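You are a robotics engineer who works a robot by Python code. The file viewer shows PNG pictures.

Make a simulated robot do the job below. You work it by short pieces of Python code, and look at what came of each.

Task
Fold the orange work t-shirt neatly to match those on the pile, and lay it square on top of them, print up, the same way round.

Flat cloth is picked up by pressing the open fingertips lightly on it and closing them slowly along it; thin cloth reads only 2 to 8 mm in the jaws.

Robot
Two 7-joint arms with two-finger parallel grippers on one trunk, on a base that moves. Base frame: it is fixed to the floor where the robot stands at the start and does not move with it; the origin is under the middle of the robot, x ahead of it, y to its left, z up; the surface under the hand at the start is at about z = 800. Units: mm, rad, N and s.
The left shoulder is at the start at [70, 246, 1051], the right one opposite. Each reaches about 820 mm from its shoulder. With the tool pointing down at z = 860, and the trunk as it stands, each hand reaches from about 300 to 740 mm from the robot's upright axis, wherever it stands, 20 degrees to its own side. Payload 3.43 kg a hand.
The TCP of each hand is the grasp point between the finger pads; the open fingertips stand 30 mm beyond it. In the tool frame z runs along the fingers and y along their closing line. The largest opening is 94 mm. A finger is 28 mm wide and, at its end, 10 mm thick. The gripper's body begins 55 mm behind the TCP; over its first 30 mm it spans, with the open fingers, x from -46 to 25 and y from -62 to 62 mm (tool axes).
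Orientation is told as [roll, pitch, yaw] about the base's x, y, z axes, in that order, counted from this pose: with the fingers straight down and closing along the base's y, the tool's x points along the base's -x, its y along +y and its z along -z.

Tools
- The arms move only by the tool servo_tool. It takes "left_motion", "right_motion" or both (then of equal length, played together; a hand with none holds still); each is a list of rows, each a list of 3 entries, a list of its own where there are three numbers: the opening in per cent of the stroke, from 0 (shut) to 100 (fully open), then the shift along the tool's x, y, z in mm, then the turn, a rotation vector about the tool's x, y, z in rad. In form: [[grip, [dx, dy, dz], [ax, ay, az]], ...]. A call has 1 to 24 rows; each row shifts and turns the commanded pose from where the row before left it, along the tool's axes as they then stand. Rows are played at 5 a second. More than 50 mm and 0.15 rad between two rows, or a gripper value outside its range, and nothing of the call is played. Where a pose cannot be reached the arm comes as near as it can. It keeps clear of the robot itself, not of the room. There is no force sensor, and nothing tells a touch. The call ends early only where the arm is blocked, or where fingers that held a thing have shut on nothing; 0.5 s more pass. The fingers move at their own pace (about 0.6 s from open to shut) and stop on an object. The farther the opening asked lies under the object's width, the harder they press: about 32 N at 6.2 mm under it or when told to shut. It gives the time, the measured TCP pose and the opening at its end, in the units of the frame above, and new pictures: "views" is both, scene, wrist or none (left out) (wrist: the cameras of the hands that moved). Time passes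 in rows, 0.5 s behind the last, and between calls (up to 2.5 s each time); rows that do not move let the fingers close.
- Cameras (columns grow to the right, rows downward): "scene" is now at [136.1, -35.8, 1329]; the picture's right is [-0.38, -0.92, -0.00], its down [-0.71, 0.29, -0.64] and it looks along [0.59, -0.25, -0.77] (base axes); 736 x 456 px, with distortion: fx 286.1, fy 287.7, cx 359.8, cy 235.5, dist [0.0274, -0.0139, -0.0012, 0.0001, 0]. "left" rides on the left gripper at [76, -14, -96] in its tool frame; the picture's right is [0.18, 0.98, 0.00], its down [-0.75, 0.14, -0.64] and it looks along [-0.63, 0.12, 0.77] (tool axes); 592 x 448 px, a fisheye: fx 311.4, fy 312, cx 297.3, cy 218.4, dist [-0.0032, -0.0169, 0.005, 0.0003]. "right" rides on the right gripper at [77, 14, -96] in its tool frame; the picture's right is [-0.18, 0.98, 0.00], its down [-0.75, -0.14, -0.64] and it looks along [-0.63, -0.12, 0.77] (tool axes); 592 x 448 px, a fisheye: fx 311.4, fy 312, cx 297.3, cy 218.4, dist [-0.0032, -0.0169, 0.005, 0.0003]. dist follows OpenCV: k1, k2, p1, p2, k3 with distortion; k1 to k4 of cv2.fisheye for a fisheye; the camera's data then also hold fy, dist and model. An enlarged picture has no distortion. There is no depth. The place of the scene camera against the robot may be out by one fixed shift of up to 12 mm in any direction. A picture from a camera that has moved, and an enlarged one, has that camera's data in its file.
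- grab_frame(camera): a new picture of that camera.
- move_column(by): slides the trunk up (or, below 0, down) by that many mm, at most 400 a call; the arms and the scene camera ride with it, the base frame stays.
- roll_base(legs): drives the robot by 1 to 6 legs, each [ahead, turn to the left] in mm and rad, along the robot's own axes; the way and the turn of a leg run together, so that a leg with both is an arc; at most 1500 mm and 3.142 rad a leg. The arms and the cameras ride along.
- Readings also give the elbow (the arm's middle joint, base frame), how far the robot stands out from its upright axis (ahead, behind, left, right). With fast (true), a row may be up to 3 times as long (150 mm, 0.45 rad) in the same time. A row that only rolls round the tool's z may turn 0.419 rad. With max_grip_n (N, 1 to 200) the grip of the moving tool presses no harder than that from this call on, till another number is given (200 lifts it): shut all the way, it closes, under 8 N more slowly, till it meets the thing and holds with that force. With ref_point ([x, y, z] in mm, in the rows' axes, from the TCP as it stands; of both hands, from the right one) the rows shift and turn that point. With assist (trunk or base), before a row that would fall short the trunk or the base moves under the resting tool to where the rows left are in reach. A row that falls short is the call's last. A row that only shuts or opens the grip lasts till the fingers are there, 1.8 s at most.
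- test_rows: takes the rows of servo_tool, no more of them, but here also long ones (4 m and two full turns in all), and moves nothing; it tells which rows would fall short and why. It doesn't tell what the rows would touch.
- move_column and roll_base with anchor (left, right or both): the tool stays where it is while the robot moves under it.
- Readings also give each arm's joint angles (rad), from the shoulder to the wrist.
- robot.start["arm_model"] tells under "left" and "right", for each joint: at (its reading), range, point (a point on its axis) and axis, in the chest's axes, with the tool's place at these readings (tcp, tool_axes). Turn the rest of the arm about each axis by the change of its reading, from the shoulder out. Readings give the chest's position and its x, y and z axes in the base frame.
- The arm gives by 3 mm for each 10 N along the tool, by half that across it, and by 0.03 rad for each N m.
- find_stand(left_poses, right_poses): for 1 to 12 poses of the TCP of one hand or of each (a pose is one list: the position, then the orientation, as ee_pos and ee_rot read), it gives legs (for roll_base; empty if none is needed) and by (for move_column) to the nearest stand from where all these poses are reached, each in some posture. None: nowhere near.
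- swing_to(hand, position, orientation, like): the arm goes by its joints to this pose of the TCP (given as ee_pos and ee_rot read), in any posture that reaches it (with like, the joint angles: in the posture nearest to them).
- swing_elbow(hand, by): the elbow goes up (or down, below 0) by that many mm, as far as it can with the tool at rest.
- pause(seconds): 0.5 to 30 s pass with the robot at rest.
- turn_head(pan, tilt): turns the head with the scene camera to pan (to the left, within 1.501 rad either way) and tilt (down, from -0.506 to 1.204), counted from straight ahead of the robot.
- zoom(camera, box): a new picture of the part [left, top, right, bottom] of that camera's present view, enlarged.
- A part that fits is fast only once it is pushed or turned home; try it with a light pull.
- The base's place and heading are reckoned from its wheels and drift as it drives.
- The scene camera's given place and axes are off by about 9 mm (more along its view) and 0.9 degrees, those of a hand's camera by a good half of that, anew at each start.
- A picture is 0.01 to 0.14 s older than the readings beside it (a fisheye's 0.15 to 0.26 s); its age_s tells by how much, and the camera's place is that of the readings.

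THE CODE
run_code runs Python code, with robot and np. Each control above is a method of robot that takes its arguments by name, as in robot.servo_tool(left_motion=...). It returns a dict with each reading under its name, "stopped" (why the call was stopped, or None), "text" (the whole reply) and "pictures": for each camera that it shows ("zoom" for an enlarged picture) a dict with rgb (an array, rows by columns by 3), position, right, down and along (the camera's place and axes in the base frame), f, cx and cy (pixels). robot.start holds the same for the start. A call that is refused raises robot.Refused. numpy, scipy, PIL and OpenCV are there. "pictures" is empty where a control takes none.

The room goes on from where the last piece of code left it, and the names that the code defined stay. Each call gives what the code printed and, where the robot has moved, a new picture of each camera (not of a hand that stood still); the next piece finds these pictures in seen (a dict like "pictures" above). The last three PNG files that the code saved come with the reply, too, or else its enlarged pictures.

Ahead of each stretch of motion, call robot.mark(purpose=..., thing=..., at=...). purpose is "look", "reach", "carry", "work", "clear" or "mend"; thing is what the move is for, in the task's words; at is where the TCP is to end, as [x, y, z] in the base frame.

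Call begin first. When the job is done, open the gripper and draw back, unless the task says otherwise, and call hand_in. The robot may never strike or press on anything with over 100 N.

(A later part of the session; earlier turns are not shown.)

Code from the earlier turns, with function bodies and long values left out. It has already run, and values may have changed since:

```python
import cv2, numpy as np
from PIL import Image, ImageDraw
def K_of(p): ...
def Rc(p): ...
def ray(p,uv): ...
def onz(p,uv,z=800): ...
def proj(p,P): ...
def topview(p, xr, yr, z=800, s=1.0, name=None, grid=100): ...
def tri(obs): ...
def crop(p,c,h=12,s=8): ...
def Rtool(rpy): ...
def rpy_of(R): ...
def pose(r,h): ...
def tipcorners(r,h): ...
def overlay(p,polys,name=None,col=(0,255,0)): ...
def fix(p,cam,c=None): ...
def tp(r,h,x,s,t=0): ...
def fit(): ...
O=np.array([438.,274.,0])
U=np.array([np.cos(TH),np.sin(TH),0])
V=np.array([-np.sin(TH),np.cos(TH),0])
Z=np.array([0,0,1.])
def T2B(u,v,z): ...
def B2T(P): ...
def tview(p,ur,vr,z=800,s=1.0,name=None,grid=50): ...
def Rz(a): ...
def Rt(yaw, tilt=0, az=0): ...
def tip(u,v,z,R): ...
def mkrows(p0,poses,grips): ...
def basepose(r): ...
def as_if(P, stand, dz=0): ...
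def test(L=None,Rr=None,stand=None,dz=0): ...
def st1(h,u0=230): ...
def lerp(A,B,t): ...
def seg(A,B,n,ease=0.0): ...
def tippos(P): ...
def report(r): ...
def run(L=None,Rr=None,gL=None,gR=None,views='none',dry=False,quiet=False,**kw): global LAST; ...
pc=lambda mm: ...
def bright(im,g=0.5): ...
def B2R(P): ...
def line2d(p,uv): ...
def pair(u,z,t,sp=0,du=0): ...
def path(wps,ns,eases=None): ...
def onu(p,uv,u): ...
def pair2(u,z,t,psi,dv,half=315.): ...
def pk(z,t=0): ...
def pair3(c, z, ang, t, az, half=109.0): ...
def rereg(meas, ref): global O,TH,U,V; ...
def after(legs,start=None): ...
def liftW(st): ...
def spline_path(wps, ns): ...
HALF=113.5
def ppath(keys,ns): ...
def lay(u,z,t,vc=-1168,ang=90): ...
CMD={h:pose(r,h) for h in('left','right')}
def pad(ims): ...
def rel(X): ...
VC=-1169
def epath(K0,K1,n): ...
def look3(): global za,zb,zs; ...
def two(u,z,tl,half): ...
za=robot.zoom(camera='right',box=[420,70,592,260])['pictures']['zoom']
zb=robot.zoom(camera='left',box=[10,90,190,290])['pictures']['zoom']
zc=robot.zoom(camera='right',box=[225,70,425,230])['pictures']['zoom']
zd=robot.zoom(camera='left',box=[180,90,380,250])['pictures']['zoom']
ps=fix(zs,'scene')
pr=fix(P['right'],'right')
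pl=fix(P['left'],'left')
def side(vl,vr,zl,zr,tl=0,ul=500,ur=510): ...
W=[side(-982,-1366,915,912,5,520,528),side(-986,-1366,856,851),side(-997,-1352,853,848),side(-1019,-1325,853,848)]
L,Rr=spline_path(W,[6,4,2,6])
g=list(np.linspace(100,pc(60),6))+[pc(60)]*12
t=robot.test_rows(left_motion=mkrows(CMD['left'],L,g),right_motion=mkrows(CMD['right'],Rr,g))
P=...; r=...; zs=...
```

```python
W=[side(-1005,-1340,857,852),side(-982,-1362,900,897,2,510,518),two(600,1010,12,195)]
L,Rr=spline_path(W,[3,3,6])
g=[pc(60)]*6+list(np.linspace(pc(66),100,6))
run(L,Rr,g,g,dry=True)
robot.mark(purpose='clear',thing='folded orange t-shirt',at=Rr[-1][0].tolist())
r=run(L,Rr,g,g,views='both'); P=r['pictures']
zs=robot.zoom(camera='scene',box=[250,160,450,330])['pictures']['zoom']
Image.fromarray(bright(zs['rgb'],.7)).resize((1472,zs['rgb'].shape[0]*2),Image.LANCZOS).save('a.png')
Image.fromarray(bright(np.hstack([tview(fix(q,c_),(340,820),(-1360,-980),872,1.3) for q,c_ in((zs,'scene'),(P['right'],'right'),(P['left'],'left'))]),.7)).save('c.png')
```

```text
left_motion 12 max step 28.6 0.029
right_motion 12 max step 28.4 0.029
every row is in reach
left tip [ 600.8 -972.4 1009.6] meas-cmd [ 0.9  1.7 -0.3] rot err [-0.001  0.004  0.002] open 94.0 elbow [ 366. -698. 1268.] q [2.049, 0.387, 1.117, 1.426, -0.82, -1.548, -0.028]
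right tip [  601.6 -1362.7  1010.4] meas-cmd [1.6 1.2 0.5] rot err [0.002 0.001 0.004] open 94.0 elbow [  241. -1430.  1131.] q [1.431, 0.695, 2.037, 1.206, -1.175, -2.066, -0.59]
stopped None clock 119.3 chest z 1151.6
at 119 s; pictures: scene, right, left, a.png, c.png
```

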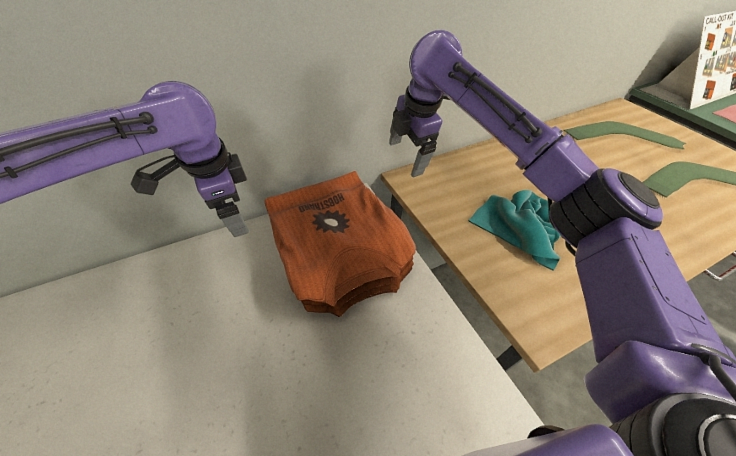

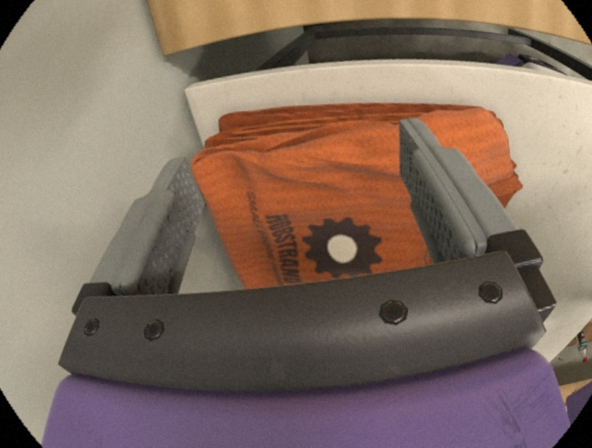

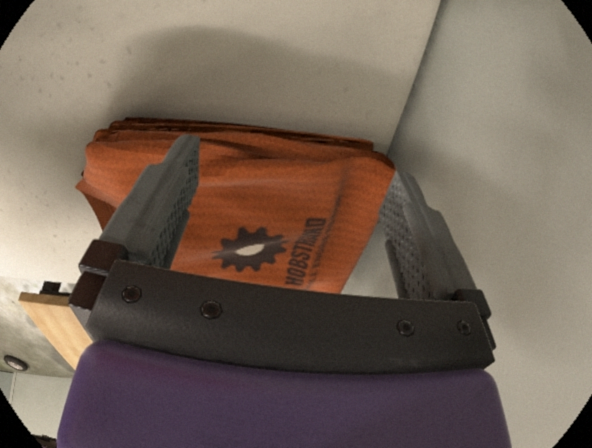

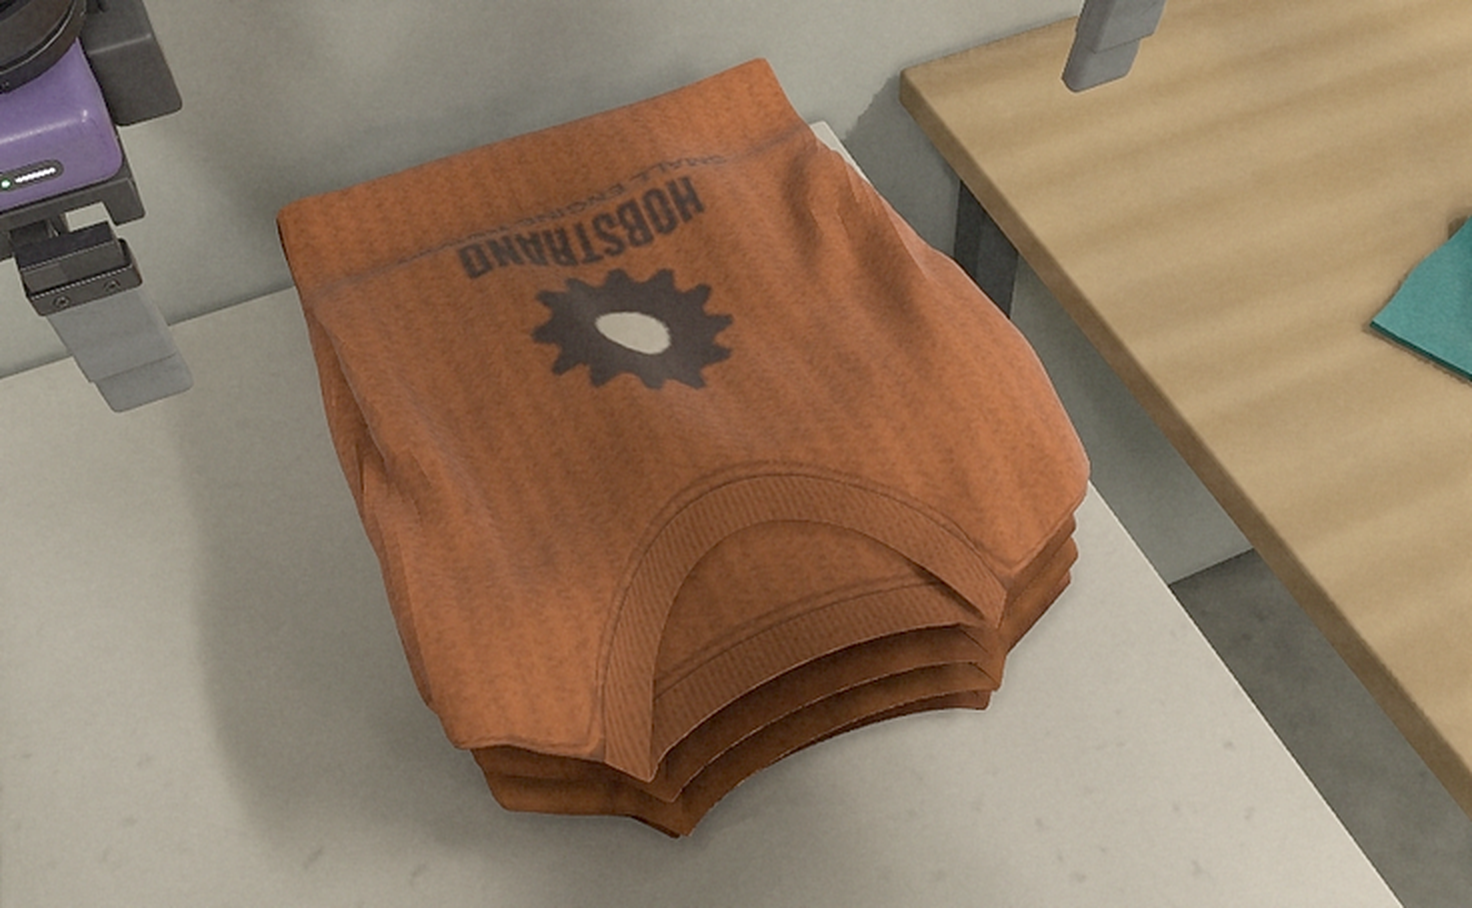

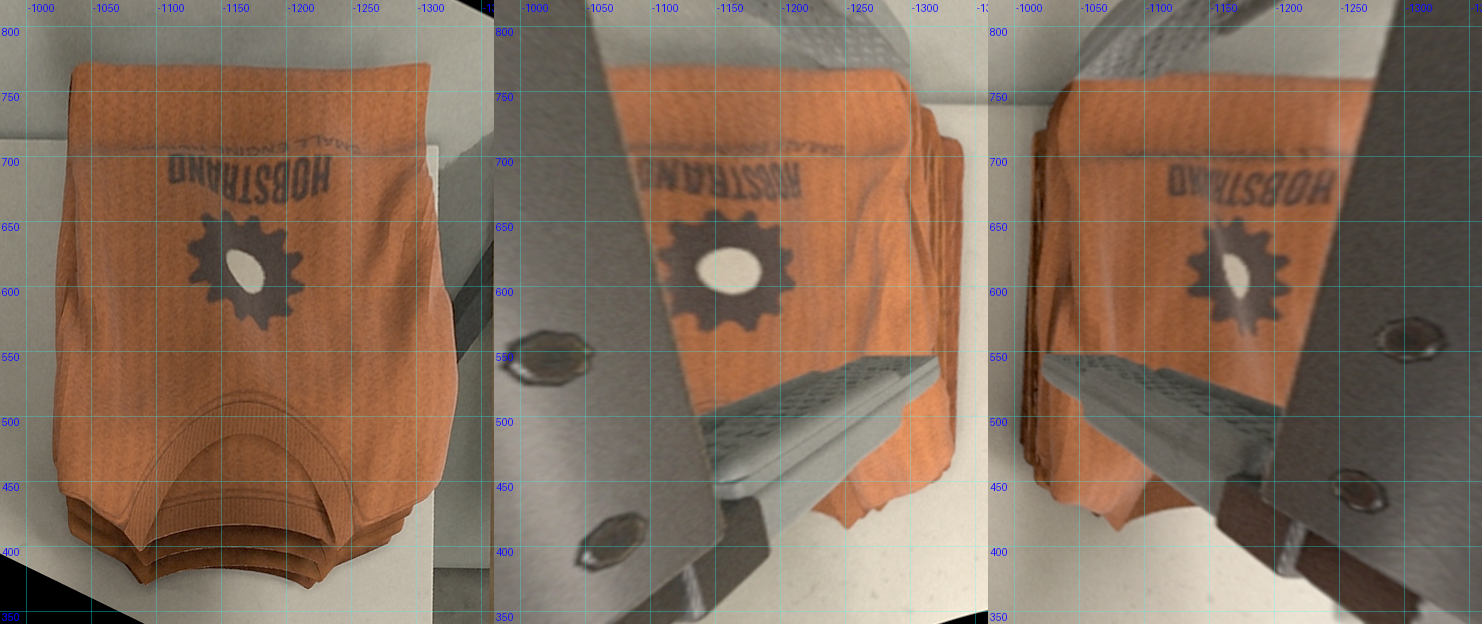

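```python
from scipy.ndimage import gaussian_filter, uniform_filter
zr=robot.zoom(camera='right',box=[180,90,540,300])['pictures']['zoom']; zl=robot.zoom(camera='left',box=[60,100,410,310])['pictures']['zoom']
zs2=robot.zoom(camera='scene',box=[255,165,425,325])['pictures']['zoom']
cams=[fix(zs2,'scene'),fix(zr,'right'),fix(zl,'left')]
def warp(p,z,ur=(380,790),vr=(-1345,-1000)):
    H=ur[1]-ur[0];W=vr[1]-vr[0]; jj,ii=np.meshgrid(np.arange(W),np.arange(H))
    Pp=O+np.outer(ur[1]-ii.ravel(),U)+np.outer(vr[1]-jj.ravel(),V)+z*Z
    uv=proj(p,Pp).astype(np.float32)
    im=cv2.remap(np.ascontiguousarray(p['rgb']),uv[:,0].reshape(H,W),uv[:,1].reshape(H,W),cv2.INTER_LINEAR).astype(float)
    g=np.log(im.mean(2)+5); return gaussian_filter(g,1.0)-gaussian_filter(g,5)
zsx=np.arange(846,910,2.0); sc_=[]
def ncc(a,b,s=9): return gaussian_filter(a*b,s)/np.sqrt(gaussian_filter(a*a,s)*gaussian_filter(b*b,s)+1e-10)
for z in zsx:
    w=[warp(p,z) for p in cams]; sc_.append(np.maximum(ncc(w[0],w[1]),0)+np.maximum(ncc(w[0],w[2]),0)+np.maximum(ncc(w[1],w[2]),0))
sc_=np.array(sc_); Hm=zsx[sc_.argmax(0)]; Cf=sc_.max(0)
print('      ',[v for v in range(-1050,-1310,-30)])
for u in range(750,420,-25): print(u,[int(Hm[790-u,-1000-v]) if Cf[790-u,-1000-v]>0.55 else '  .' for v in range(-1050,-1310,-30)])
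Image.fromarray(pad([bright(zr['rgb'],.7),bright(zl['rgb'],.6)])).save('b.png')
zc=robot.zoom(camera='right',box=[180,95,300,215])['pictures']['zoom'];zd=robot.zoom(camera='left',box=[290,105,410,225])['pictures']['zoom']
Image.fromarray(pad([bright(zc['rgb'],.7),bright(zd['rgb'],.6)])).save('a.png')
```

```text
[-1050, -1080, -1110, -1140, -1170, -1200, -1230, -1260, -1290]
750 ['  .', '  .', '  .', '  .', 886, 886, 886, '  .', 900]
725 [850, '  .', 876, 876, 876, 886, 886, 880, '  .']
700 [850, 878, 884, 876, 876, 884, 886, '  .', 852]
675 ['  .', 884, 884, 864, 874, '  .', 886, 870, 852]
650 [890, 882, 888, 884, 872, 872, '  .', 860, 872]
625 [882, 854, 884, 884, 870, 870, 896, 858, '  .']
600 [884, 898, 882, 884, 872, 872, '  .', 856, '  .']
575 [880, 878, 862, 888, 876, 874, 868, 854, 902]
550 ['  .', '  .', '  .', 888, 876, 888, '  .', '  .', 890]
525 ['  .', '  .', '  .', '  .', 874, '  .', '  .', '  .', '  .']
500 ['  .', '  .', '  .', '  .', '  .', '  .', '  .', '  .', '  .']
475 [892, 872, '  .', '  .', '  .', '  .', '  .', '  .', '  .']
450 ['  .', 864, 864, '  .', '  .', '  .', '  .', '  .', '  .']
425 ['  .', 860, '  .', 850, '  .', '  .', 864, '  .', '  .']
at 119 s; pictures: b.png, a.png
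```

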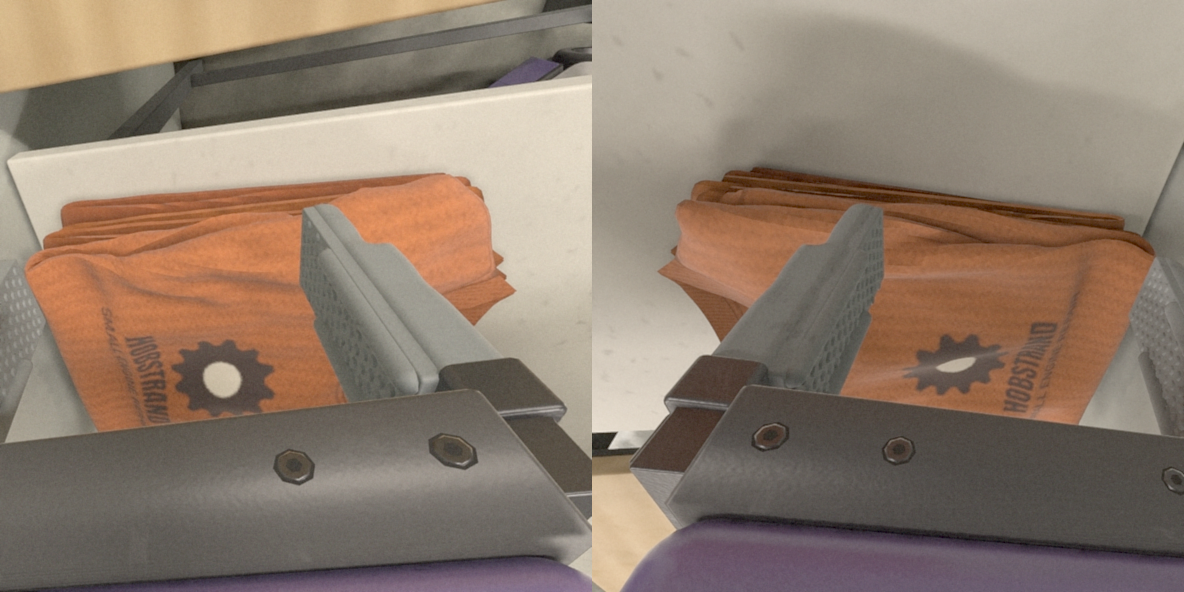

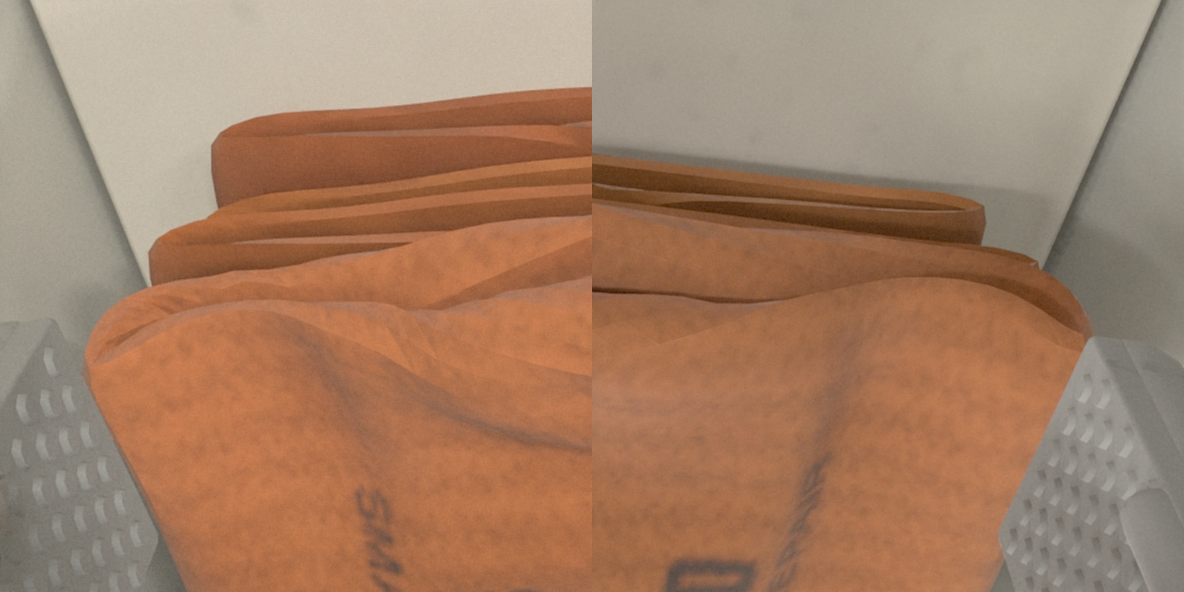

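Request:
hand_in()

```text
Handed in.
```

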